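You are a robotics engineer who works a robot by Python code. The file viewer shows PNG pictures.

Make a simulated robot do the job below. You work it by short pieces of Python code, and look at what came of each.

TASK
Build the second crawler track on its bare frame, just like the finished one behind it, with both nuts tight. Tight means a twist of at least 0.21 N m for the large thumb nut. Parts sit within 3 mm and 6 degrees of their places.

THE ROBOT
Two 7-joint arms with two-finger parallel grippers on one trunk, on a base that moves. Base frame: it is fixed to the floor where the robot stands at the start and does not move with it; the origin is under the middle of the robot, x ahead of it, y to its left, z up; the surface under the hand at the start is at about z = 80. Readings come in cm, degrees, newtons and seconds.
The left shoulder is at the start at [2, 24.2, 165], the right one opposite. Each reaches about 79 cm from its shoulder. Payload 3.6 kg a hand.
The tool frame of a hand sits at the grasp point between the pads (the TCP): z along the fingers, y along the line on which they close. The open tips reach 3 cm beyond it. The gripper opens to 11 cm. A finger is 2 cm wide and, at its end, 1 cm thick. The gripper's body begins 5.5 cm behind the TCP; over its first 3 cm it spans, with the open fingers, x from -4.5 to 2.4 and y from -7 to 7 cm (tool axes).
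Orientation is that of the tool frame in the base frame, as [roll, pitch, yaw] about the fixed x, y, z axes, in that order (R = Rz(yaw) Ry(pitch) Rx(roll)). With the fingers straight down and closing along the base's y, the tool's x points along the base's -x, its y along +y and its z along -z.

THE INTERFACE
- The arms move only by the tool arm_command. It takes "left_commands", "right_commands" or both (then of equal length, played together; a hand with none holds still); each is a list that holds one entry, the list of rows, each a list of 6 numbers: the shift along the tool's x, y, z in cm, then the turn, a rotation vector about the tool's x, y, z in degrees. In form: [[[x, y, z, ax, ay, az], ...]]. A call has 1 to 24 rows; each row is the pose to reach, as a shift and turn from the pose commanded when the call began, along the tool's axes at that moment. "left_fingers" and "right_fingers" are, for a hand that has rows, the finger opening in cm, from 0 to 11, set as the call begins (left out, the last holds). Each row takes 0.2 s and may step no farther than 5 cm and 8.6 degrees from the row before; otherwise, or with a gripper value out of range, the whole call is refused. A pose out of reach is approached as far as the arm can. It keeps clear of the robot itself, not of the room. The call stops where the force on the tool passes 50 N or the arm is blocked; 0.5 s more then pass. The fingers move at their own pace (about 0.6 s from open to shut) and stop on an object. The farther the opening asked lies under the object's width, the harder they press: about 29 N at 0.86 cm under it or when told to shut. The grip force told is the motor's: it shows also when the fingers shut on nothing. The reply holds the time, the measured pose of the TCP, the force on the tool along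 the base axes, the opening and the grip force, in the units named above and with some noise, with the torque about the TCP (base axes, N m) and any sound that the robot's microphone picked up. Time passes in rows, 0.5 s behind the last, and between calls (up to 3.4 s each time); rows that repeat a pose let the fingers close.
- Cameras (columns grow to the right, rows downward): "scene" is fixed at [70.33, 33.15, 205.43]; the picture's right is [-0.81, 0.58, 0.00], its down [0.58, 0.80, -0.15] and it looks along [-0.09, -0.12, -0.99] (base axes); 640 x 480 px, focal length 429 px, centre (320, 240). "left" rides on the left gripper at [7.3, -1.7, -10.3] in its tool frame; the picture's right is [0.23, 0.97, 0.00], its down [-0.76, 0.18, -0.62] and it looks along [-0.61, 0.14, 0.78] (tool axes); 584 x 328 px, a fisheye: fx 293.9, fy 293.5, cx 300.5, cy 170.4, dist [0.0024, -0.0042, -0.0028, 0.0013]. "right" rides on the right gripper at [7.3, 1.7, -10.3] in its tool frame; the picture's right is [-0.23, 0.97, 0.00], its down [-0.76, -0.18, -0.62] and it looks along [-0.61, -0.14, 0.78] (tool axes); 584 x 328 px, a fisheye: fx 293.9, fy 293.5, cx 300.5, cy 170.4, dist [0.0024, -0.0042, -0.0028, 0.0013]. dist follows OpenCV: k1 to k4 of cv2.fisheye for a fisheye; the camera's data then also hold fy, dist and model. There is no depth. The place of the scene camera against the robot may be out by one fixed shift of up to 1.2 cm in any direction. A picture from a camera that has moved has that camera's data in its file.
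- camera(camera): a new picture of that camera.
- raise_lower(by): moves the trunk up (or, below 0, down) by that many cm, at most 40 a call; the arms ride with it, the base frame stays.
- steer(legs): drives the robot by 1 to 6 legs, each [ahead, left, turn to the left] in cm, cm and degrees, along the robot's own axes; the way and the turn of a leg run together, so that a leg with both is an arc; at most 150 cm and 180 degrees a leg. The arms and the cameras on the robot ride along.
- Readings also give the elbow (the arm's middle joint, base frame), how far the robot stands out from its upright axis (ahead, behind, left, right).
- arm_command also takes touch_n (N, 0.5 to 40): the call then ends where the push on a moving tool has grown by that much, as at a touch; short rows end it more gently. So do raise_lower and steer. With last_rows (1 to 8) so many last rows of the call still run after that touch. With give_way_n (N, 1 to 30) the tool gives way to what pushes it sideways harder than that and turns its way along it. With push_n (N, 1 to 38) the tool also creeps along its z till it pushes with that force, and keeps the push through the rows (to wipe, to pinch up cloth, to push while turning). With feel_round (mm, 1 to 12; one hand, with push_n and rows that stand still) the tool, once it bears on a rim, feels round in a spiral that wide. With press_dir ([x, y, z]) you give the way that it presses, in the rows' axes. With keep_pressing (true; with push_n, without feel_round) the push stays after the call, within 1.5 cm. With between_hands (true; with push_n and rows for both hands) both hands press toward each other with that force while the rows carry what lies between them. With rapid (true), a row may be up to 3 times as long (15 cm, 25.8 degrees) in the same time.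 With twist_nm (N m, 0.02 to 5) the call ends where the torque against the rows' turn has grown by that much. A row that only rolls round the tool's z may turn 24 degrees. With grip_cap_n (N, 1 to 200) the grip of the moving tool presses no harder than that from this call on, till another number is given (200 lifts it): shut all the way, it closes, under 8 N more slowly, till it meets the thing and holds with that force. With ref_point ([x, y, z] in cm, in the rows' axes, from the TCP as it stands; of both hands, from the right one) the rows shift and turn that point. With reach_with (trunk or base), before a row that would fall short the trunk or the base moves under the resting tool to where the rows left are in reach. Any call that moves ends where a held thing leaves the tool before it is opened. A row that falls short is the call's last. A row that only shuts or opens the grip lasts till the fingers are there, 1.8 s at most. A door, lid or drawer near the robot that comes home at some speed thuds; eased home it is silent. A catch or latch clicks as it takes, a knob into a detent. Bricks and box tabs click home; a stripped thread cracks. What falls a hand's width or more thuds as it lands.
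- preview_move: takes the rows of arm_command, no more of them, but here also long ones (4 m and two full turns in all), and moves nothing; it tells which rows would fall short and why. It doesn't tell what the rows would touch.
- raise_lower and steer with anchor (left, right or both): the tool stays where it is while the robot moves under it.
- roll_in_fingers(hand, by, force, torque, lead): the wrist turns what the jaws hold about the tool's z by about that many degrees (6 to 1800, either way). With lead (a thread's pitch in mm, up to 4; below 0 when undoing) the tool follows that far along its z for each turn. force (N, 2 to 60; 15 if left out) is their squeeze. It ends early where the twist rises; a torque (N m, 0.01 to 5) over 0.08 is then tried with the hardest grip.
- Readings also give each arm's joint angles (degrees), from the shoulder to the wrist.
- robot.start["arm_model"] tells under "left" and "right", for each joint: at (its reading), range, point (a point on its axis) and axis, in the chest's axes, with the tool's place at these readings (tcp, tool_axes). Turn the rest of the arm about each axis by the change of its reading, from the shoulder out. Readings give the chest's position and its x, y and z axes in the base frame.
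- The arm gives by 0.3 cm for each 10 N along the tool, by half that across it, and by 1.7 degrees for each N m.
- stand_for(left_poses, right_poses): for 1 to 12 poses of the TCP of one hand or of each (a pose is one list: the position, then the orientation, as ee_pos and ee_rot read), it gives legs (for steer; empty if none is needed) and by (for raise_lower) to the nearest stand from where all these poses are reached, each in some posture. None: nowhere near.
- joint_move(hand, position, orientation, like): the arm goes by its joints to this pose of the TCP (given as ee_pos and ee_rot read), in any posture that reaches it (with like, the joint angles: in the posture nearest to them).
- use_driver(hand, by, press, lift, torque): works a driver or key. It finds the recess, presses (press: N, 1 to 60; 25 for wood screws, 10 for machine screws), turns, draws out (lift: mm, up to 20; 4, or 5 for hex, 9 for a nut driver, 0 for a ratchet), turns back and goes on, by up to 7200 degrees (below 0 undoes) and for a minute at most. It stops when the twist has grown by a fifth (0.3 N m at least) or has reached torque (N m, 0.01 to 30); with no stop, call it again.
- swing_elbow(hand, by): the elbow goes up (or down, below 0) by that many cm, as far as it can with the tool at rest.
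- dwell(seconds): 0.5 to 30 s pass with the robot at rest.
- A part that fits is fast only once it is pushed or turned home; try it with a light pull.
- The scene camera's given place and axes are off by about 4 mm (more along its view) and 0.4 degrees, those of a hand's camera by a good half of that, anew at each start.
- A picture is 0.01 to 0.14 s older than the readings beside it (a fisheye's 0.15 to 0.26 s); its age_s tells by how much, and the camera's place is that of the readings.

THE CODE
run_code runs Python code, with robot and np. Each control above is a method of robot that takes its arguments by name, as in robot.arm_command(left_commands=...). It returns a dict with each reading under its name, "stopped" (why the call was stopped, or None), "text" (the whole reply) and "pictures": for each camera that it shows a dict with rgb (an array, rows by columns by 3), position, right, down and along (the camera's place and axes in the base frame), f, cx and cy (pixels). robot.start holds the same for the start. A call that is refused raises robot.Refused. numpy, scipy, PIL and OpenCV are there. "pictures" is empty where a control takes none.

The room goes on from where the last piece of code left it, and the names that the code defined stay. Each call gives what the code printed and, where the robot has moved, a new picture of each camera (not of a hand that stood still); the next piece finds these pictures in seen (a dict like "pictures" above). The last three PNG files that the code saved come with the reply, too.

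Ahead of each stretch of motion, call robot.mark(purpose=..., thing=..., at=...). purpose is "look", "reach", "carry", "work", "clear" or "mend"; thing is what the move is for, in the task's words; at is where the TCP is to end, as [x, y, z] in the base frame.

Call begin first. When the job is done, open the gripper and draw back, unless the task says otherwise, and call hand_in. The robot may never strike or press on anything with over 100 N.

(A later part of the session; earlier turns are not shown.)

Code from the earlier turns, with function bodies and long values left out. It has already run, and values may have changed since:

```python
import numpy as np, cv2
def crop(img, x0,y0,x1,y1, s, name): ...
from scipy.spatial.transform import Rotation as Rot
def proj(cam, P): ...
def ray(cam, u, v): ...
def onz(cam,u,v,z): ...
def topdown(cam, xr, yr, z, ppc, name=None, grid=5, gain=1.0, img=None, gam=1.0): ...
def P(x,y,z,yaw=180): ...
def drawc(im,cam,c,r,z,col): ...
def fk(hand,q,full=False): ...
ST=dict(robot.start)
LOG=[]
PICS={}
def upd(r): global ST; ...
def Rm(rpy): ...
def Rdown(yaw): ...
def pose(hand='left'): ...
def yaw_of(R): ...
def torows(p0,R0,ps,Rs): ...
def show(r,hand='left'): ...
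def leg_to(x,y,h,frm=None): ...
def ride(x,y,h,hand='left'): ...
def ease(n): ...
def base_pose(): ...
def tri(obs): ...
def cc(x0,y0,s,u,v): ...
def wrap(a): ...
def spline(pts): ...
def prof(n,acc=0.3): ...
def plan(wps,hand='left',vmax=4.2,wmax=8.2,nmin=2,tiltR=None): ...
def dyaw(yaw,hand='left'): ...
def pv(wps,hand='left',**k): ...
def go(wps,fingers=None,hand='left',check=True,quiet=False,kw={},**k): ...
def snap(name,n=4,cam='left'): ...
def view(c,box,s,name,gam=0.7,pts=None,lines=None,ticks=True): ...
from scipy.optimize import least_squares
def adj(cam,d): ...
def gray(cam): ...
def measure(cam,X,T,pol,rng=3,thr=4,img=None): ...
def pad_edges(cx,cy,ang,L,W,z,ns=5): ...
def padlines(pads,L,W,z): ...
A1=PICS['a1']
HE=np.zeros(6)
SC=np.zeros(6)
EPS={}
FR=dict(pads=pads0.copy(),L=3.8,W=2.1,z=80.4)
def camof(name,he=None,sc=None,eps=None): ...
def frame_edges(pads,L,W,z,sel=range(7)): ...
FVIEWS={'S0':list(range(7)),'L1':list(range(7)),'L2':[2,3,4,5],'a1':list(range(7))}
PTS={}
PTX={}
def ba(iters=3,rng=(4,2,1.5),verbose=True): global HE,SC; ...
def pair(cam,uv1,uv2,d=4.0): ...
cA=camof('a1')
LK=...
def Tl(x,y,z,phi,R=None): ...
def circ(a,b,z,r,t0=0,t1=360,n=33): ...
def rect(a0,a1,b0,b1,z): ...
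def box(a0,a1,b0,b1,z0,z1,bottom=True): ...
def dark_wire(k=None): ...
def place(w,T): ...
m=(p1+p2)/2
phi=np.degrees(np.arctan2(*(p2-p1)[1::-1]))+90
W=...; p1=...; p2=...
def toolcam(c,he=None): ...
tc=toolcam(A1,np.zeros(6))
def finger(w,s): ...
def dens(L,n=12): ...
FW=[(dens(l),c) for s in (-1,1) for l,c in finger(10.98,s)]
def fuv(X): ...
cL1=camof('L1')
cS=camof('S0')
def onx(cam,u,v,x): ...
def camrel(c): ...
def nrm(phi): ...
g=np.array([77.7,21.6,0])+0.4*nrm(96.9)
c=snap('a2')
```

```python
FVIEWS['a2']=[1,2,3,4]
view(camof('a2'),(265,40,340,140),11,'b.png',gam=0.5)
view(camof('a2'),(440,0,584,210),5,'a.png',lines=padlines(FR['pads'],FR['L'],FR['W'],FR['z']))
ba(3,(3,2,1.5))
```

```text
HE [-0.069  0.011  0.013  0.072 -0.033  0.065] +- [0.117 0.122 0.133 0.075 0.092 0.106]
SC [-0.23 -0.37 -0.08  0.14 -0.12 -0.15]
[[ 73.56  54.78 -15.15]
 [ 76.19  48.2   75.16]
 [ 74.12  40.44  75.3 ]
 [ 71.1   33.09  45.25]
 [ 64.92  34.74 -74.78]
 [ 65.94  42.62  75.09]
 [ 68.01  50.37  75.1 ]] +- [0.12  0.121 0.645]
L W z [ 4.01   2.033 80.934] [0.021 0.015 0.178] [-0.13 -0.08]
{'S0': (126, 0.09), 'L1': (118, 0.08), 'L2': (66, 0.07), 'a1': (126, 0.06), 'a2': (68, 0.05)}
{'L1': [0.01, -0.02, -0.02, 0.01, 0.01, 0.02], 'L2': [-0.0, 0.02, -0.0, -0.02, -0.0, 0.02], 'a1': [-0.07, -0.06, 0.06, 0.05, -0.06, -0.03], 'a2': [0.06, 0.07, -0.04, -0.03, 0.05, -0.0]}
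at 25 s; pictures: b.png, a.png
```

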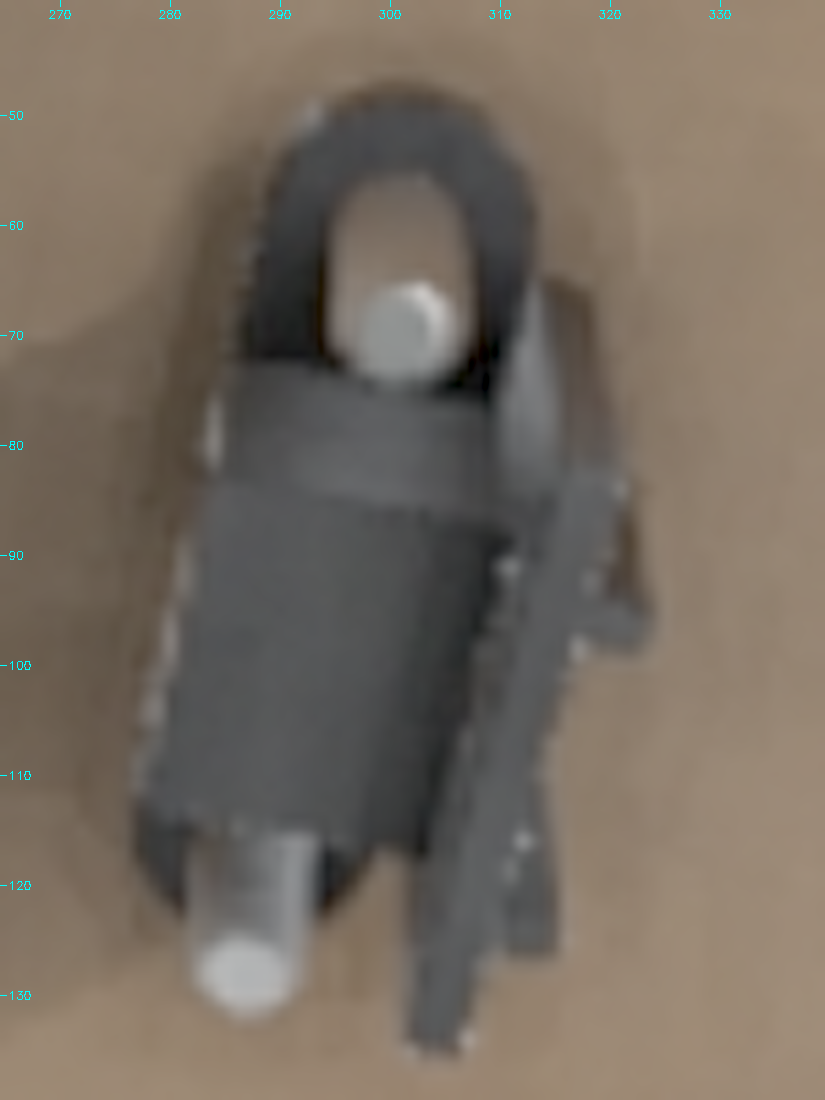

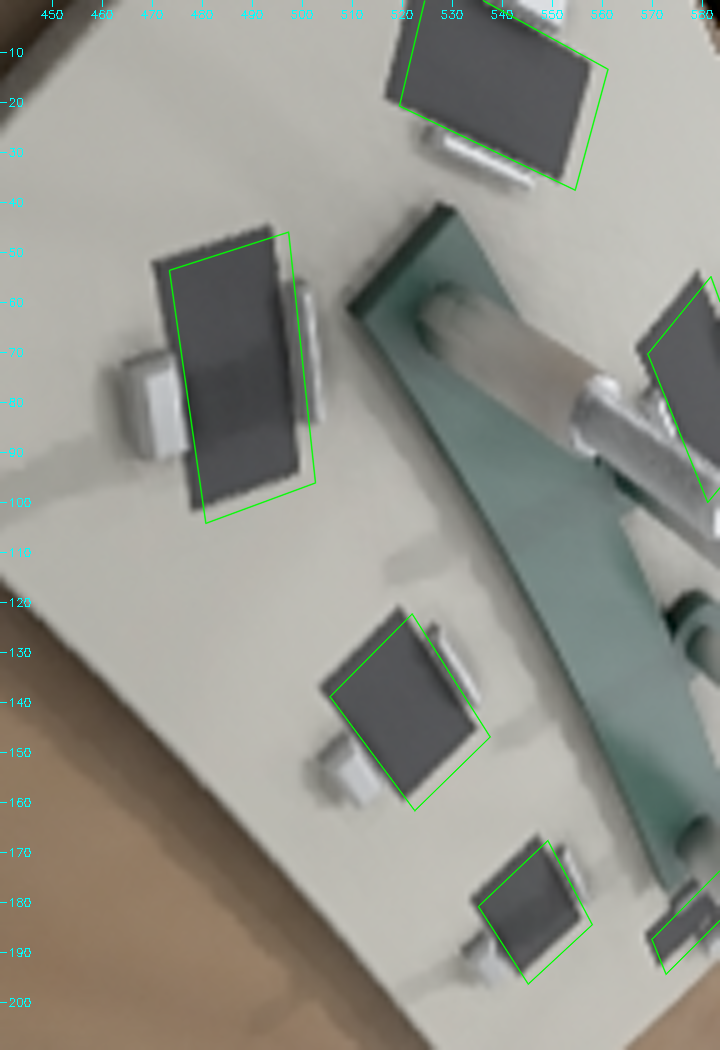

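```python
CN_t=np.array([7.3,-1.7,-10.3]); CN_R=Rot.from_matrix(np.mean([camrel(PICS[n])[1] for n in ('a1','a2')],0)).as_matrix()
def fuse(c):
    if 'raw' not in c: c['raw']={k:c[k].copy() for k in ('position','right','down','along')}
    p,R=c['ee']; w=c['raw']; Rc=np.stack([w['right'],w['down'],w['along']],1)
    c['position']=(w['position']+p+R@CN_t)/2
    Rf=Rot.from_matrix([Rc,R@CN_R]).mean().as_matrix(); c['right'],c['down'],c['along']=Rf.T
    c['tool']=(c['position']-Rf@CN_R.T@CN_t, Rf@CN_R.T)
for n in ('a1','a2'): fuse(PICS[n])
def snap(name,n=4,cam='left'):
    ims=[]
    for i in range(n):
        p=robot.camera(camera=cam)['pictures'][cam]; ims.append(p['rgb'].astype(np.float32))
    c=dict(p); c['rgb']=np.mean(ims,0); c['ee']=pose('left'); c['w']=ST['left_gripper_width']; c['ilog']=len(LOG); PICS[name]=c
    if cam=='left': fuse(c)
    EPS.pop(name,None)
    return c
PTS['d1a']=[('a1',(307.2,129.3)),('a2',(301.0,69.2))]; PTS['d1b']=[('a1',(302.3,163.8)),('a2',(286.9,128.2))]
ba(2,(2,1.5))
print(PTX, np.linalg.norm(PTX['d1a']-PTX['d1b']))
obs=[('a2',lambda k:(-2,0,k['hp']),(301.0,69.2)),('a2',lambda k:(2,0,k['hp']),(286.9,128.2)),
('a2',lambda k:(-k['ba'],-k['bb'],k['hb']),(283.8,82.8)),('a2',lambda k:(k['ba'],-k['bb'],k['hb']),(278,112.7)),
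('a2',lambda k:(-k['sa'],k['s0'],k['hs']),(315.7,82)),('a2',lambda k:(-k['sa'],k['s1'],k['hs']),(320.7,83)),
('a2',lambda k:(k['sa'],k['s0'],k['hs']),(301.7,134.5)),('a2',lambda k:(k['sa'],k['s1'],k['hs']),(306.7,135.5)),
('a2',lambda k:(-k['ga']-k['gw'],k['g1'],k['hg']),(324,95)),('a2',lambda k:(-k['ga']+k['gw'],k['g1'],k['hg']),(323,99.3)),
('a2',lambda k:(k['ga']+k['gw'],k['g1'],k['hg']),(314.7,126.8)),
('a2',lambda k:(-k['sa'],k['s0'],0),(313.6,64.3)),('a2',lambda k:(-k['sa'],k['s1'],0),(318,65.3)),
('a1',lambda k:(-2,0,k['hp']),(307.2,129.3)),('a1',lambda k:(2,0,k['hp']),(302.3,163.8)),
('a1',lambda k:(-k['ba'],-k['bb'],k['hb']),(297.3,138)),('a1',lambda k:(k['ba'],-k['bb'],k['hb']),(295.3,155.3)),
('a1',lambda k:(k['sa'],k['s0'],k['hs']),(311.8,168.2)),('a1',lambda k:(k['sa'],k['s1'],k['hs']),(315.3,168.5)),
('a1',lambda k:(-k['sa'],k['s0'],k['hs']),(316.3,137)),('a1',lambda k:(-k['sa'],k['s1'],k['hs']),(319.8,137.3)),
('a1',lambda k:(-k['sa'],k['s0'],0),(315.3,120.5)),('a1',lambda k:(-k['sa'],k['s1'],0),(318.2,120.8)),
('a1',lambda k:(-k['ga']+k['gw'],k['g1'],k['hg']),(323,146)),('a1',lambda k:(k['ga']+k['gw'],k['g1'],k['hg']),(319.3,163.2))]
keys=['hp','ba','bb','hb','sa','s0','s1','hs','ga','gw','g1','hg']; C={n:camof(n) for n in ('a1','a2')}
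def rs(x):
    k=dict(LK); k.update(zip(keys,x[4:])); T=Tl(*x[:4])
    return np.ravel([proj(C[n],T(f(k)))-uv for n,f,uv in obs])
s=least_squares(rs,np.r_[77.7,21.6,79.9,96.9,[LK[k] for k in keys]]); print(s.x[:4].round(2),dict(zip(keys,s.x[4:].round(2))),np.abs(s.fun).max())
LK.update(zip(keys,s.x[4:])); D1=s.x[:4]
view(camof('a2'),(265,40,340,140),11,'b.png',gam=0.5,lines=place(dark_wire(),Tl(*D1)))
FW=[(dens(l),c) for s_ in (-1,1) for l,c in finger(4.63,s_)]
def toolcam(name,he=None):
    c=PICS[name]; gray(c); d=dict(c); d['position']=CN_t.copy(); d['right'],d['down'],d['along']=CN_R.T
    return adj(d,HE if he is None else he)
view(toolcam('a2'),(200,80,420,240),5,'a.png',lines=FW)
```

```text
HE [-0.056  0.041  0.037  0.078 -0.05   0.075] +- [0.117 0.122 0.133 0.075 0.091 0.106]
SC [-0.25 -0.36 -0.07  0.13 -0.13 -0.14]
[[ 73.62  54.77 -15.2 ]
 [ 76.25  48.19  75.14]
 [ 74.18  40.42  75.28]
 [ 71.15  33.08  45.24]
 [ 64.97  34.73 -74.81]
 [ 66.    42.61  75.07]
 [ 68.06  50.36  75.08]] +- [0.12  0.121 0.646]
L W z [ 4.01   2.033 80.907] [0.021 0.015 0.178] [-0.13 -0.08]
{'S0': (126, 0.09), 'L1': (118, 0.08), 'L2': (66, 0.06), 'a1': (126, 0.06), 'a2': (68, 0.05), 'pd1a': (4, 0.02), 'pd1b': (4, 0.04)}
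{'L1': [0.01, -0.02, -0.02, 0.01, 0.0, 0.02], 'L2': [-0.01, 0.02, 0.0, -0.01, -0.01, 0.02], 'a1': [-0.06, -0.05, 0.04, 0.03, -0.03, -0.03], 'a2': [0.05, 0.06, -0.03, -0.01, 0.03, 0.0]}
{'d1a': array([75.70533933, 21.09937226, 82.27709144]), 'd1b': array([79.80384864, 21.62972067, 82.02077156])} 4.140621678863582
[77.73 21.36 79.91 97.43] {'hp': np.float64(2.26), 'ba': np.float64(1.0), 'bb': np.float64(0.78), 'hb': np.float64(2.32), 'sa': np.float64(1.75), 's0': np.float64(0.88), 's1': np.float64(1.18), 'hs': np.float64(3.12), 'ga': np.float64(0.95), 'gw': np.float64(0.13), 'g1': np.float64(1.54), 'hg': np.float64(3.1)} 0.4918688300039662
at 25 s; pictures: b.png, a.png
```

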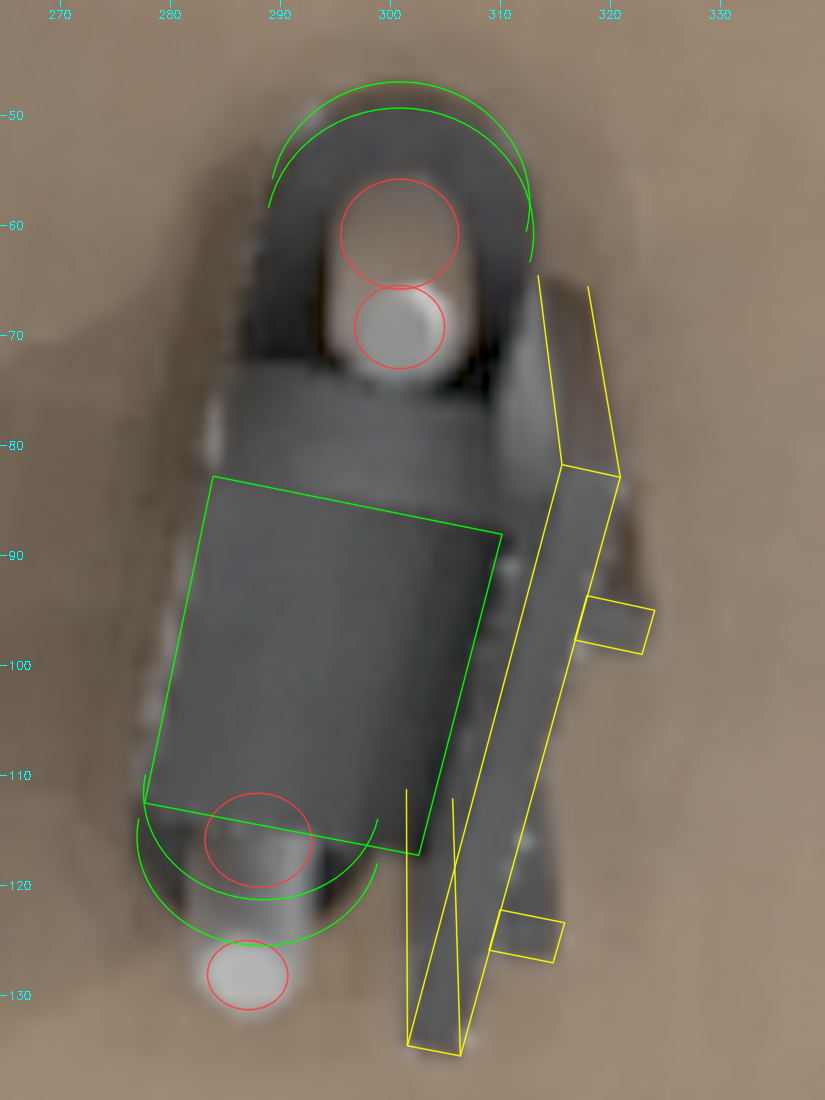

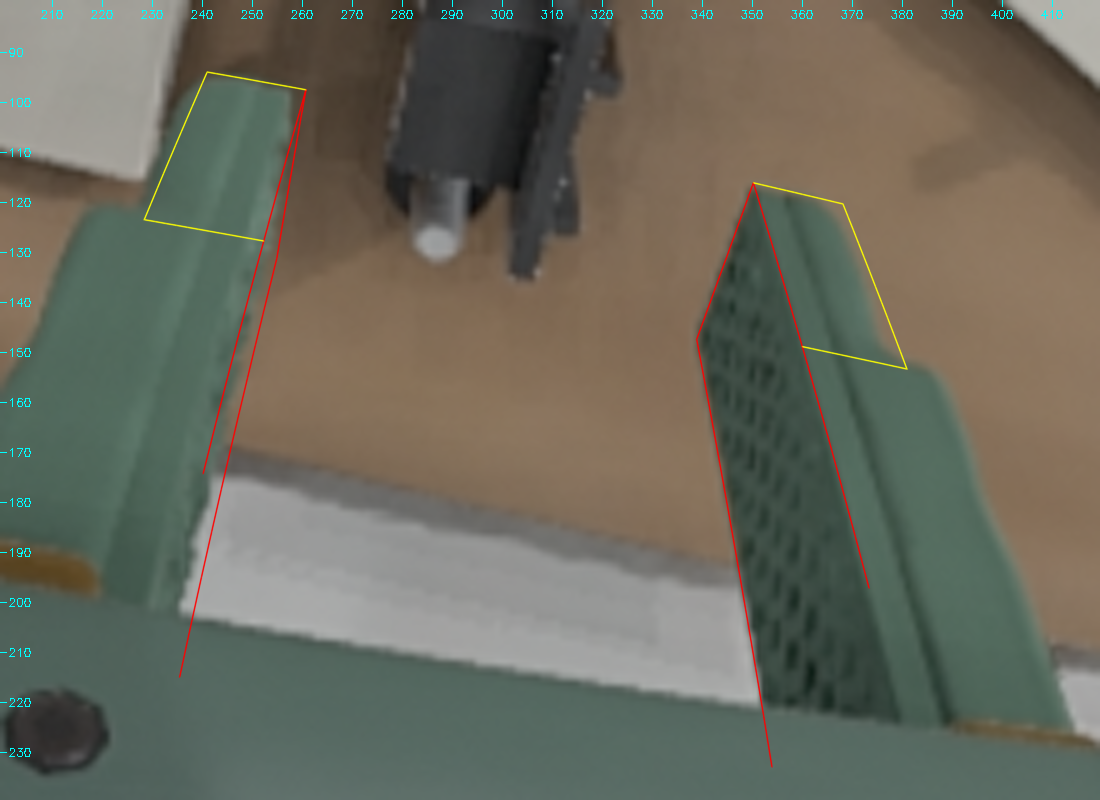

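```python
FOBS=[(4.63,1,1,(349.7,116.8)),(4.63,1,-1,(338.9,146.3)),(4.63,-1,1,(258.0,97.8)),(10.98,1,1,(403,130.4)),(10.98,1,-1,(390.4,157.4)),(10.98,-1,1,(196,89)),(10.98,-1,-1,(194,122.5))]
TC0=dict(PICS['a2']); TC0['position']=CN_t.copy(); TC0['right'],TC0['down'],TC0['along']=CN_R.T
def fres(he,fp):
    c=adj(TC0,he); return np.ravel([proj(c,np.array([sx*fp[0],sy*(w/2*fp[3]+fp[1]),fp[2]]))-uv for w,sy,sx,uv in FOBS])
s=least_squares(lambda x:np.r_[fres(x[:6],x[6:])/0.4,(x[:3])/.15,(x[3:6]-HE[3:])/.08,(x[6]-1)/.05,x[7]/.1,(x[8]-3)/.05,(x[9]-1)/0.02],np.r_[HE,1,0,3,1]); print(s.x.round(3),fres(s.x[:6],s.x[6:]).round(1))
print('cam in tool',adj(TC0,s.x[:6])['position'], 'BA',adj(TC0,HE)['position'])
```

```text
[ 0.025  0.021 -0.004  0.054 -0.052  0.256  0.968  0.059  3.002  1.003] [-0.3  0.3 -0.4  1.  -0.5  0.6  0.5 -0.3 -0.1  0.5  0.1 -0.7  0.7 -1.4]
cam in tool [  7.29172891  -1.67281724 -10.31604223] BA [  7.23360093  -1.74250288 -10.29633695]
at 25 s; pictures: none, as the robot has not moved
```

```python
FP=np.array([1,0,3,1.])
def ba(iters=2,rng=(3,1.5),verbose=True):
    global HE,SC,FP
    names=sorted(set(FVIEWS)|{v for o in PTS.values() for v,_ in o}); hv=[n for n in names if PICS[n].get('model')=='fisheye']
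    pk=list(PTS)
    for k in pk:
        if k not in PTX: PTX[k]=tri([(camof(v),uv) for v,uv in PTS[k]])[0]
    x=np.r_[HE,SC,FR['pads'].ravel(),FR['L'],FR['W'],FR['z'],FR.get('bias',[0,0]),FP,np.ravel([EPS.get(n,np.zeros(6)) for n in hv]),np.ravel([PTX[k] for k in pk])]
    def un(x):
        d=dict(he=x[:6],sc=x[6:12],pads=x[12:33].reshape(7,3),L=x[33],W=x[34],z=x[35],bias=x[36:38],fp=x[38:42]); o=42+6*len(hv)
        d['eps']=dict(zip(hv,x[42:o].reshape(-1,6))); d['X']=dict(zip(pk,x[o:].reshape(-1,3)))
        d['cams']={n:camof(n,d['he'],d['sc'],d['eps'].get(n)) for n in names}; return d
    for it in range(iters):
        d=un(x); M={}
        for n,sel in FVIEWS.items():
            X,E,N=frame_edges(d['pads'],d['L'],d['W'],d['z'],sel)
            m,nn,ok,st=measure(d['cams'][n],X,(E,N),np.ones(len(X)),rng=rng[min(it,len(rng)-1)],thr=15)
            ok&=st>0.55*np.median(st[ok]); M[n]=(m,nn,ok)
        def res(x,split=False):
            d=un(x); R={}; allX=frame_edges(d['pads'],d['L'],d['W'],d['z'])[0].reshape(7,-1,3)
            for n,sel in FVIEWS.items():
                m,nn,ok=M[n]; X=allX[sel].reshape(-1,3)
                R[n]=((((proj(d['cams'][n],X)-m)*nn).sum(1)+d['bias'][int(n in hv)])[ok])/0.3
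            for k in pk: R['p'+k]=np.ravel([proj(d['cams'][v],d['X'][k])-uv for v,uv in PTS[k]])/0.4
            if split: return R
            v=np.concatenate(list(R.values())); v=np.sign(v)*np.sqrt(2*np.log1p(v*v/2))
            pr=[d['he']/.15,d['sc']/[.6,.6,.7,.3,.3,.3],d['bias']/0.3,fres(d['he'],d['fp'])/0.7,(d['fp']-[1,0,3,1])/[.05,.1,.06,.02]]+[e/[.05,.05,.05,.06,.06,.06] for e in d['eps'].values()]
            return np.concatenate([v]+pr)
        sol=least_squares(res,x,method='lm',max_nfev=4000); x=sol.x
    d=un(x); HE=d['he'].copy(); SC=d['sc'].copy(); EPS.update(d['eps']); PTX.update(d['X']); FP=d['fp'].copy()
    FR.update(pads=d['pads'].copy(),L=d['L'],W=d['W'],z=d['z'],bias=d['bias'])
    sd=np.sqrt(np.diag(np.linalg.pinv(sol.jac.T@sol.jac)))
    if verbose:
        print('HE',HE.round(3),'+-',sd[:6].round(3),'FP',FP.round(2)); print('SC',SC.round(2)); print(FR['pads'].round(2).tolist(),'+-',sd[12:15].round(3)); print('L W z',np.round([FR['L'],FR['W'],FR['z']],3),sd[33:36].round(3),FR['bias'].round(2))
        print({k:(len(v),round(float(np.median(np.abs(v))*0.3),2)) for k,v in res(x,True).items()})
        print({k:v.round(2).tolist() for k,v in d['eps'].items()})
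ba(1,(1.5,))
C={n:camof(n) for n in ('a1','a2')}
s=least_squares(rs,np.r_[D1,[LK[k] for k in keys]]); D1=s.x[:4]; print(D1.round(2))
LK.update(hp=2.3,ba=1.0,bb=0.8,hb=2.3,sa=1.75,s0=0.9,s1=1.2,hs=3.1,hg=3.1,ga=0.95,gw=0.13,g1=1.55,r0=0.8,rp=0.38,h0=0.5)
def toolpose(name):
    c=camof(name); Rc=np.stack([c['right'],c['down'],c['along']],1); t=toolcam(name); Rt=np.stack([t['right'],t['down'],t['along']],1)
    R=Rc@Rt.T; return c['position']-R@t['position'],R
def settool(name):
    p,R=toolpose(name); ST['left_ee_pos']=list(p); ST['left_ee_rot']=list(Rot.from_matrix(R).as_euler('xyz',degrees=True))
settool('a2'); print(pose())
g=np.r_[D1[:2],0]+0.375*nrm(D1[3]); print(g)
r=go([[g[0],g[1],D1[2]+4.2,dyaw(D1[3]+90)]],fingers=3.6,vmax=1.2,check=False)
c=snap('a3')
view(camof('a3'),(220,50,400,220),6,'a.png',gam=0.55,lines=place(dark_wire(),Tl(*D1)))
```

```text
HE [ 0.033  0.028 -0.003  0.085 -0.075  0.18 ] +- [0.026 0.043 0.12  0.074 0.078 0.086] FP [0.97 0.06 3.   1.  ]
SC [-0.23 -0.34  0.02  0.13 -0.1  -0.04]
[[73.62, 54.78, -15.32], [76.23, 48.2, 75.04], [74.15, 40.45, 75.17], [71.12, 33.12, 45.15], [64.95, 34.78, -74.92], [65.99, 42.65, 74.97], [68.06, 50.38, 74.98]] +- [0.09  0.107 0.643]
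L W z [ 4.001  2.027 81.   ] [0.019 0.015 0.138] [-0.12 -0.07]
{'S0': (126, 0.09), 'L1': (118, 0.08), 'L2': (66, 0.07), 'a1': (126, 0.06), 'a2': (68, 0.05), 'pd1a': (4, 0.01), 'pd1b': (4, 0.04)}
{'L1': [0.01, -0.04, -0.01, 0.03, -0.0, 0.0], 'L2': [-0.01, 0.01, 0.0, -0.0, -0.0, 0.0], 'a1': [-0.06, -0.04, 0.05, 0.02, -0.04, -0.03], 'a2': [0.04, 0.07, -0.04, -0.02, 0.03, 0.01]}
[77.65 21.42 80.   97.32]
(array([77.62506951, 21.83352638, 87.94270121]), array([[-0.99255141, -0.12182298,  0.00092176],
       [-0.12182409,  0.9925509 , -0.00126304],
       [-0.00076103, -0.00136592, -0.99999878]]))
[77.60551824 21.79063644  0.        ]
t=26.5 stop: None | pos [77.77, 21.87, 84.15] rot [-179.9, 0.0, -173.0] F [-0.3, 0.2, 0.3] T [-0.01, 0.0, -0.01] w 3.65 gf 0.1 
   q [95.1, 52.2, -117.8, 69.3, 119.8, -72.0, 74.5] elbow [58.43, 38.48, 116.64] base [9.32, 13.98, -32.5] chest [13.53, 11.29, 119.32]
   >> left joints allow a turn about the tool's z of: [250.0, -100.0]
   >> stops so far: 1
at 26 s; pictures: scene, left, a.png
```

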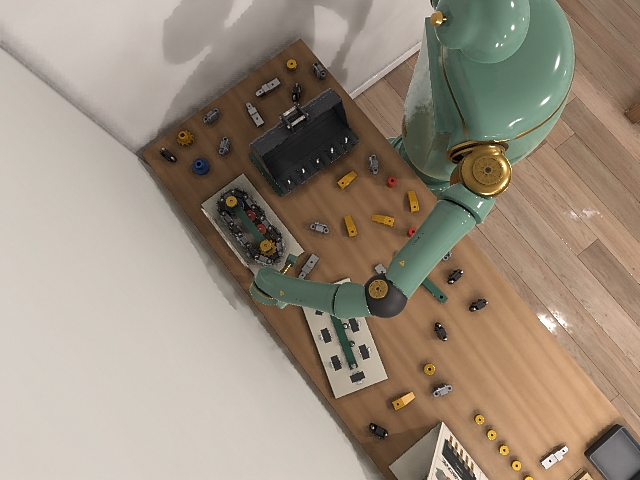

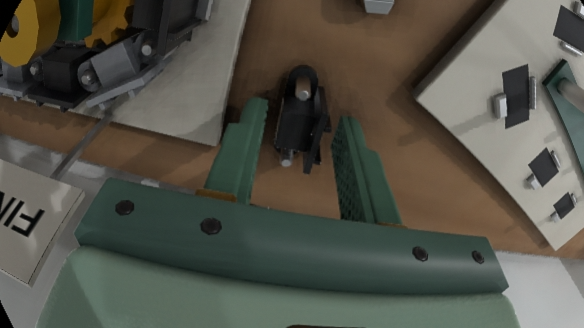

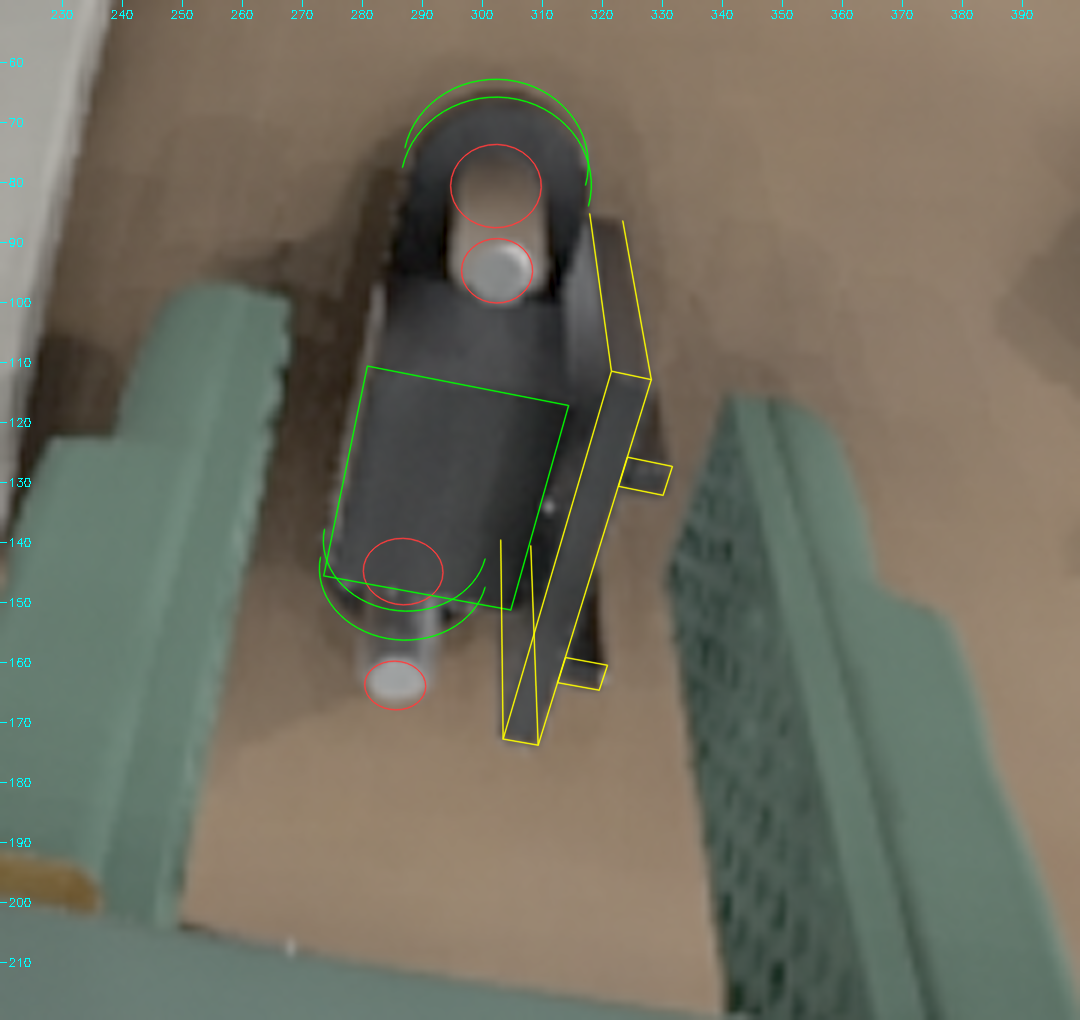

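```python
def Tm(x,y,z,phi):
    b=nrm(phi); a=np.array([b[1],-b[0],0]); M=np.eye(4); M[:3,:3]=np.stack([a,b,[0,0,1]],1); M[:3,3]=[x,y,z]; return M
def Hm(p,R): M=np.eye(4); M[:3,:3]=R; M[:3,3]=p; return M
def ap(M,X): return np.asarray(X,float)@M[:3,:3].T+M[:3,3]
def hit(prims,O,X,eps=0.06):
    """is the segment from O to X (local coords) blocked by a primitive?"""
    D=X-O; Ln=np.linalg.norm(D,axis=1); D=D/Ln[:,None]; bl=np.zeros(len(X),bool)
    D=np.where(np.abs(D)<1e-9,1e-9,D)
    for p in prims:
        if p[0]=='box':
            lo=np.array(p[1::2][:3])+0.015; hi=np.array(p[2::2][:3])-0.015
            t1=(lo-O)/D; t2=(hi-O)/D; tn=np.minimum(t1,t2).max(1); tf=np.maximum(t1,t2).min(1)
        else:
            _,cx,cy,r,z0,z1=p; r=r-0.015; o=O[:2]-[cx,cy]; A=(D[:,:2]**2).sum(1); B=D[:,:2]@o; Cc=o@o-r*r; q=B*B-A*Cc; sq=np.sqrt(np.maximum(q,0))
            ta=(z0+0.015-O[2])/D[:,2]; tb=(z1-0.015-O[2])/D[:,2]
            tn=np.maximum((-B-sq)/A,np.minimum(ta,tb)); tf=np.where(q>0,np.minimum((-B+sq)/A,np.maximum(ta,tb)),-1)
        bl|=(tn<tf)&(tn<Ln-eps)&(tf>0)
    return bl
def seg(A,B,n,N=None,pol=0,w=1):
    A=np.array(A,float);B=np.array(B,float); t=np.linspace(0,1,n+2)[1:-1] if n<4 else np.linspace(0.1,0.9,n)
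    e=(B-A)/np.linalg.norm(B-A)
    return [(A+(B-A)*s,e,np.array(N if N is not None else [0.3,0.5,0.8],float),pol,w) for s in t]
def arc(cx,cy,z,r,t0,t1,n,pol=0,w=1):
    return [(np.array([cx+r*np.cos(t),cy+r*np.sin(t),z]),np.array([-np.sin(t),np.cos(t),0]),np.array([np.cos(t),np.sin(t),0]),pol,w) for t in np.radians(np.linspace(t0,t1,n,endpoint=(abs(t1-t0)<360)))]
def sil(cx,cy,r,z0,z1,O,n,pol=0,w=1):
    d=O[:2]-[cx,cy]; L=np.linalg.norm(d); 
    if L<r*1.5: return []
    a=np.arctan2(d[1],d[0]); h=np.arccos(r/L); o=[]
    for t in (a+h,a-h):
        N=[np.cos(t),np.sin(t),0]; o+=seg([cx+r*N[0],cy+r*N[1],z0],[cx+r*N[0],cy+r*N[1],z1],n,N,pol,w)
    return o
def shoe_model(k,sa,hs,z0=0):
    pr=[('box',-sa,sa,k['s0'],k['s1'],z0,hs)]; E=[]
    E+=seg([-sa,k['s0'],hs],[sa,k['s0'],hs],14)+seg([-sa,k['s1'],hs],[-k['ga']-.25,k['s1'],hs],2)+seg([sa,k['s1'],hs],[k['ga']+.25,k['s1'],hs],2)+seg([-.7,k['s1'],hs],[.7,k['s1'],hs],6)
    for s in (-1,1):
        g=s*k['ga']; pr.append(('box',g-k['gw'],g+k['gw'],k['s1']-.1,k['g1'],z0,hs))
        E+=seg([s*sa,k['s0'],hs],[s*sa,k['s1'],hs],2)+seg([s*sa,k['s1'],z0],[s*sa,k['s1'],hs],5)+seg([s*sa,k['s0'],z0],[s*sa,k['s0'],hs],5)
        E+=seg([g-k['gw'],k['g1'],hs],[g+k['gw'],k['g1'],hs],1)+seg([g-k['gw'],k['s1'],hs],[g-k['gw'],k['g1'],hs],1)+seg([g+k['gw'],k['s1'],hs],[g+k['gw'],k['g1'],hs],1)
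    return pr,E
def dark_model(O,k=None):
    k=k or LK; pr,E=shoe_model(k,k['sa'],k['hs']); ba_,bb,hb=k['ba'],k['bb'],k['hb']
    pr+=[('box',-ba_,ba_,-bb,k['s0']+.05,0,hb),('box',-2,2,-k['r0'],k['r0'],0,k['h0'])]
    E+=seg([-ba_,-bb,hb],[ba_,-bb,hb],8)
    for s in (-1,1):
        pr+=[('cyl',2*s,0,k['r0'],0,k['h0']),('cyl',2*s,0,k['rp'],0,k['hp']-0.4),('cyl',2*s,0,k['rt'],0,k['hp'])]
        E+=seg([s*ba_,-bb,hb],[s*ba_,bb,hb],6)+arc(2*s,0,k['hp'],k['rt'],0,360,14,pol=-1,w=1.5)+sil(2*s,0,k['rp'],k['h0'],k['hp']-0.5,O,3)
    return pr,E
LK.update(rt=0.27,rp=0.4,r0=0.75,bb=0.77)
def hand_prims(w):
    o=[('box',-4.5,2.5,-7,7,-9,-5.4)]
    for s in (-1,1):
        for th,z1 in ((1.0,3.05),(1.6,0.3)):
            y=sorted([s*(w/2-0.02),s*(w/2+th)]); o.append(('box',-1.08,1.08,y[0],y[1],-6,z1))
    return o
def fitobj(names,model,M0,sig=(1,1,0.03,0.2,0.2,10),frame='world',rngs=(4,2.5,1.5,1.2),thr=5,others=(),ret=False):
    """sig: prior in the object's own axes: shift a,b,z (cm) and turn (deg)"""
    if isinstance(names,str): names=[names]
    cams={n:(camof(n) if frame=='world' else toolcam(n)) for n in names}
    Ht={n:(Hm(*toolpose(n)) if frame=='world' else np.eye(4)) if PICS[n].get('model')=='fisheye' else None for n in names}
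    Mx=lambda x:M0@Hm(x[:3],Rot.from_rotvec(np.radians(x[3:])).as_matrix()); x=np.zeros(6); sig=np.array(sig,float)
    for rg in rngs:
        M=Mx(x); Mi=np.linalg.inv(M); data=[]
        for n,c in cams.items():
            O=ap(Mi,c['position']); pr,E=model(O); X=np.array([e[0] for e in E]); T=np.array([e[1] for e in E]); N=np.array([e[2] for e in E]); pol=np.array([e[3] for e in E]); w=np.array([e[4] for e in E],float)
            vis=~hit(pr,O,X); Xw=ap(M,X)
            if Ht[n] is not None:
                Hi=np.linalg.inv(Ht[n]); vis&=~hit(hand_prims(PICS[n]['w']),ap(Hi,c['position']),ap(Hi,Xw),eps=0.2)
            for Mo,mo in others:
                Hi=np.linalg.inv(Mo); Oo=ap(Hi,c['position']); vis&=~hit(mo(Oo)[0],Oo,ap(Hi,Xw))
            if 'lg' not in PICS[n]: PICS[n]['lg']=255*(gray(PICS[n]).clip(0)/255)**0.7
            m,nn,ok,st=measure(c,Xw,(T@M[:3,:3].T,N@M[:3,:3].T),pol,rng=rg,thr=thr,img=PICS[n]['lg']); ok&=vis
            data.append((c,X[ok],m[ok],nn[ok],w[ok]*np.minimum(1,st[ok]/(4*thr))**0.5,X[vis]))
        sc=max(0.35,rg/4)
        def res(x):
            M=Mx(x); v=np.concatenate([((proj(c,ap(M,X))-m)*nn).sum(1)/sc*1.0 for c,X,m,nn,w,_ in data]); w=np.concatenate([d[4] for d in data])
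            return np.r_[w*np.sign(v)*np.sqrt(np.log1p(v*v))*0.7,x/sig]
        s=least_squares(res,x); x=s.x
    M=Mx(x); e=np.concatenate([((proj(c,ap(M,X))-m)*nn).sum(1) for c,X,m,nn,w,_ in data])
    info=dict(n=len(e),nvis=sum(len(d[5]) for d in data),med=round(float(np.median(np.abs(e))),2),inl=int((np.abs(e)<0.6).sum()),dx=x.round(2).tolist())
    return M,info
def wire(w,M): return [(ap(M,l),c) for l,c in w]
def xyzphi(M): return np.round([*M[:3,3],np.degrees(np.arctan2(M[1,1],M[0,1]))],2)
def inhand(M): 
    """M: link in the tool frame -> origin, and the turn from the ideal grip"""
    s=np.sign(M[1,1]); R0=np.diag([-s,s,-1.]); return M[:3,3].round(2),Rot.from_matrix(M[:3,:3]@R0.T).as_rotvec(degrees=True).round(1)
for n in ('a2','a3'):
    M,info=fitobj(n,dark_model,Tm(*D1),sig=(1,1,0.2,0.2,0.2,10)); print(n,xyzphi(M),info,inhand(np.linalg.inv(Hm(*toolpose(n)))@M))
print(toolpose('a3')[0])
view(camof('a3'),(220,50,400,220),6,'a.png',gam=0.55,lines=wire(dark_wire(),M))
```

```text
a2 [77.7  21.43 79.91 96.68] {'n': 97, 'nvis': 108, 'med': 0.23, 'inl': 79, 'dx': [0.05, 0.0, -0.09, -0.04, -0.02, -0.63]} (array([-0.02, -0.4 ,  8.03]), array([-0. ,  0. ,  0.3]))
a3 [77.73 21.45 79.86 97.06] {'n': 83, 'nvis': 106, 'med': 0.33, 'inl': 59, 'dx': [0.08, 0.02, -0.14, -0.04, 0.01, -0.26]} (array([ 0.01, -0.34,  4.35]), array([-0.1,  0. , -0. ]))
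[77.70118044 21.79594168 84.20729599]
at 26 s; pictures: a.png
```

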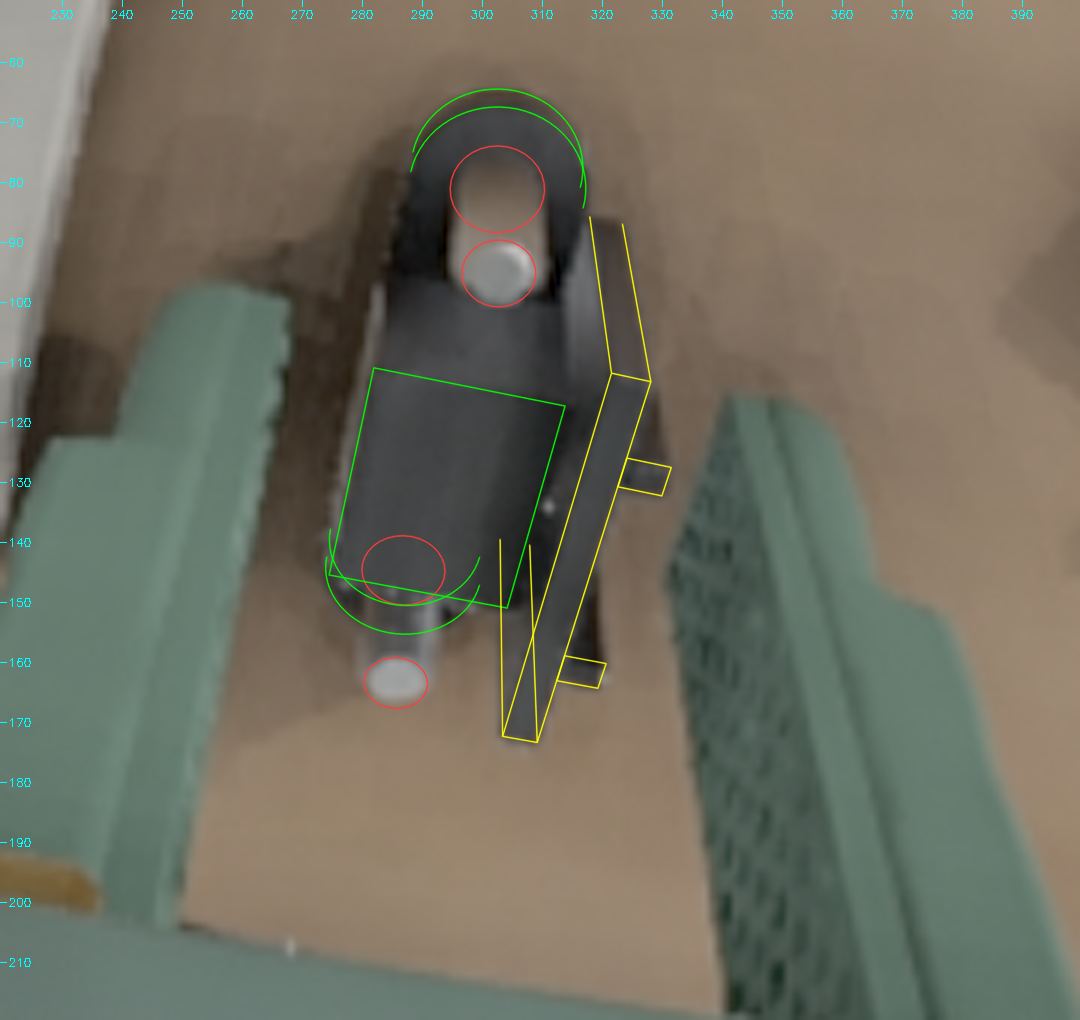

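```python
def grip(w,**kw):
    r=upd(robot.arm_command(left_commands=[[[0,0,0,0,0,0]]],left_fingers=w,**kw)); show(r); return r
r=grip(1.2)
c=snap('a4')
Mh0=np.linalg.inv(Hm(*toolpose('a3')))@M
Mh,info=fitobj('a4',dark_model,Mh0,sig=(.3,.3,0.1,3,3,5),frame='tool'); print(inhand(Mh),info)
view(toolcam('a4'),(220,50,400,220),6,'a.png',gam=0.55,lines=wire(dark_wire(),Mh))
```

```text
t=27.2 stop: None | pos [77.81, 21.87, 84.18] rot [-179.9, 0.0, -173.0] F [-0.5, -0.6, -0.1] T [0.0, -0.01, 0.0] w 2.28 gf 29.1 
   q [95.2, 52.2, -117.8, 69.2, 119.9, -72.1, 74.5] elbow [58.43, 38.48, 116.64] base [9.32, 13.98, -32.5] chest [13.54, 11.28, 119.31]
   >> left joints allow a turn about the tool's z of: [250.0, -100.0]
   >> stops so far: 1
(array([-0.04, -0.38,  4.39]), array([ 0.1, -1.2,  0.5])) {'n': 68, 'nvis': 97, 'med': 0.34, 'inl': 53, 'dx': [0.05, -0.04, -0.04, -0.21, -1.24, -0.55]}
at 27 s; pictures: scene, left, a.png
```

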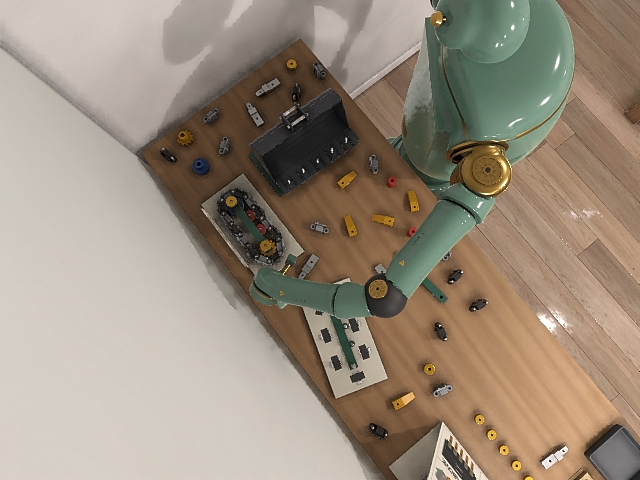

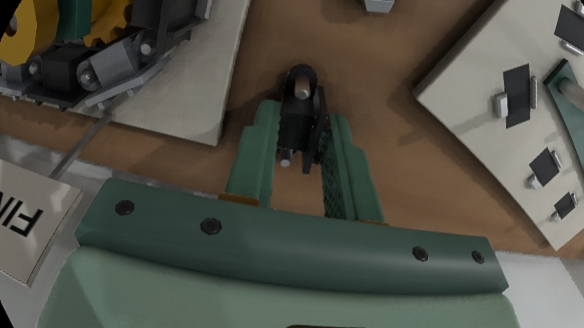

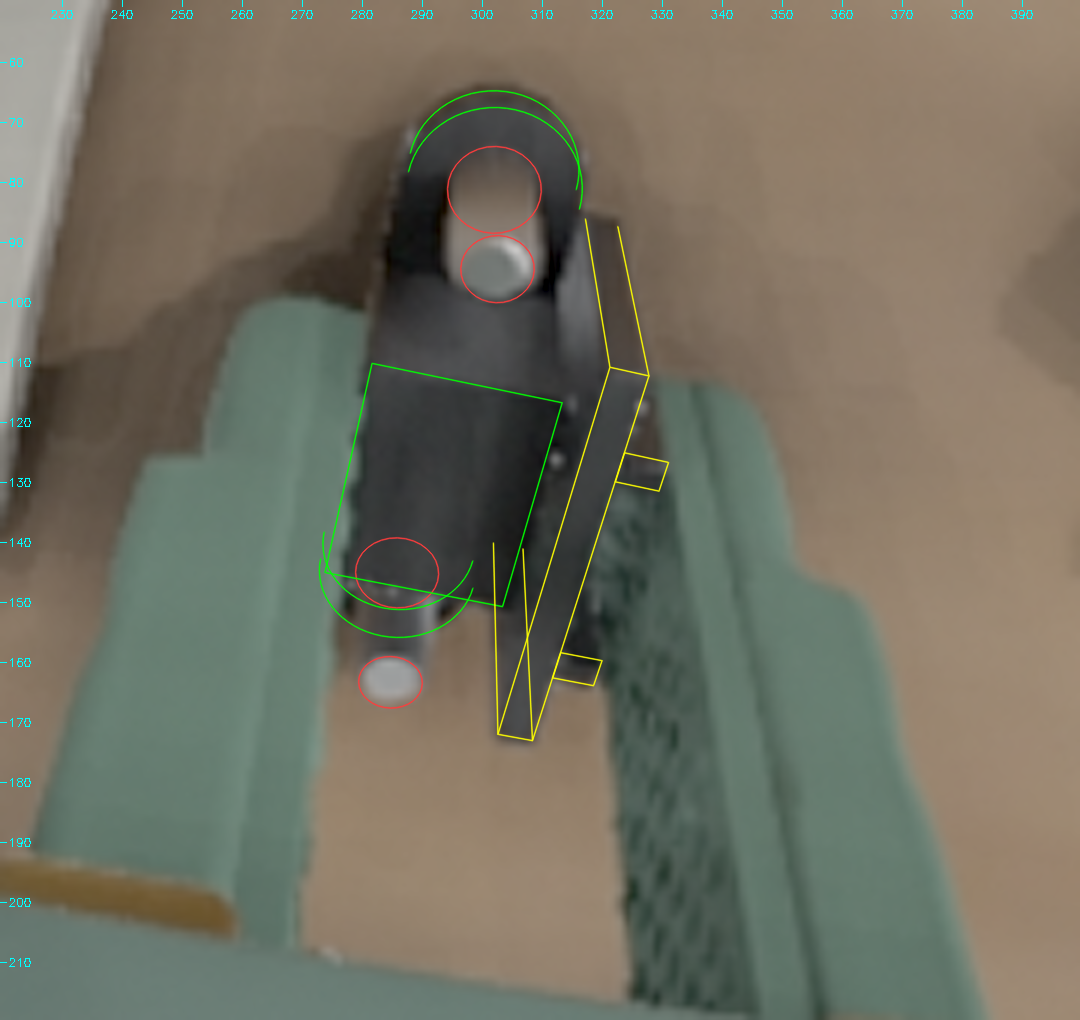

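```python
print([fuv([*p[:2],0])[:2].tolist()+[round(p[2]-75.05,1)] for p in FR['pads']])
# frame coordinates: X = u (toward the sprocket end), Y = -v (toward the robot), Z up
e=8+4*np.cos(np.radians(30))
J=np.array([[e,2],[e,-2],[8,-4],[4,-4],[0,-4],[-4,-4],[-8,-4],[-e,-2],[-e,2],[-8,4],[-4,4],[0,4],[4,4],[8,4]])
def seat(i):
    A,B=J[i%14],J[(i+1)%14]; m=(A+B)/2; d=(B-A)/4; n=np.array([-d[1],d[0]])
    if n@m<0: n=-n
    return Tm(m[0],m[1],0,np.degrees(np.arctan2(n[1],n[0])))
SEAT=[seat(i) for i in range(14)]   # even: dark links on pads 0..6, odd: grey links
def Hz(x,y,z,a): return Hm([x,y,z],Rm([0,0,a]))
def fr_res(x): return np.ravel([ap(Hz(x[0],x[1],0,x[2])@SEAT[2*i],[0,x[3],0])[:2]-FR['pads'][i,:2] for i in range(7)])
s=least_squares(fr_res,[70.5,43.5,75,0.2]); print(s.x.round(3),s.fun.round(3))
MF=Hz(s.x[0],s.x[1],FR['z'],s.x[2]); PO=s.x[3]
def tool_for(Mobj,Mh):
    H=Mobj@np.linalg.inv(Mh); return H[:3,3],H[:3,:3]
HELD=Mh.copy(); HELD[:3,:3]=np.diag([-1,1,-1.]); HELD[:3,3]=[0.01,-0.38,4.3]
pt,Rt=tool_for(MF@SEAT[0],HELD); print(pt,yaw_of(Rt))
p,_=pose(); dy=dyaw(yaw_of(Rt))
robot.mark(purpose='carry',thing='dark track link',at=list(pt.round(1)))
r=go([[p[0],p[1],89,0],[p[0],p[1]+2,93.5,dy*0.1],[pt[0]+1.5,pt[1]-6,94,dy*0.9],[pt[0],pt[1],92.5,dy],[pt[0],pt[1],pt[2]+2.2,dy]])
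c=snap('b1')
def frame_wire(M=None):
    M=MF if M is None else M
    return [(ap(M@SEAT[2*i],rect(-2,2,PO-1,PO+1,0)),(0,255,0)) for i in range(7)]
view(camof('b1'),(0,0,584,240),2,'a.png',gam=0.7,lines=frame_wire())
view(camof('b1'),(220,20,400,200),6,'b.png',gam=0.55,lines=frame_wire())
```

```text
[[11.69, 0.01, np.float64(-90.4)], [6.01, 4.23, np.float64(-0.0)], [-2.02, 4.22, np.float64(0.1)], [-9.88, 3.18, np.float64(-29.9)], [-9.87, -3.2, np.float64(-150.0)], [-2.0, -4.23, np.float64(-0.1)], [6.01, -4.22, np.float64(-0.1)]]
[70.589 43.48  74.983  0.228] [-0.002 -0.006 -0.002 -0.019  0.007  0.005  0.01   0.018 -0.004  0.02  -0.004 -0.003 -0.005 -0.014]
[73.66721196 54.9165624  85.29980564] 164.98343995582013
t=30.4 stop: None | pos [73.35, 54.72, 87.82] rot [179.7, -0.1, 165.2] F [-0.2, 0.5, -0.7] T [-0.03, -0.01, -0.01] w 2.28 gf 29.0 
   q [98.4, 91.2, -115.6, 69.5, 121.3, -78.5, 16.3] elbow [46.51, 55.96, 118.1] base [9.32, 13.98, -32.5] chest [13.53, 11.3, 119.32]
   >> left joints allow a turn about the tool's z of: [180.0, -150.0]
   >> stops so far: 1
at 30 s; pictures: scene, left, a.png, b.png
```

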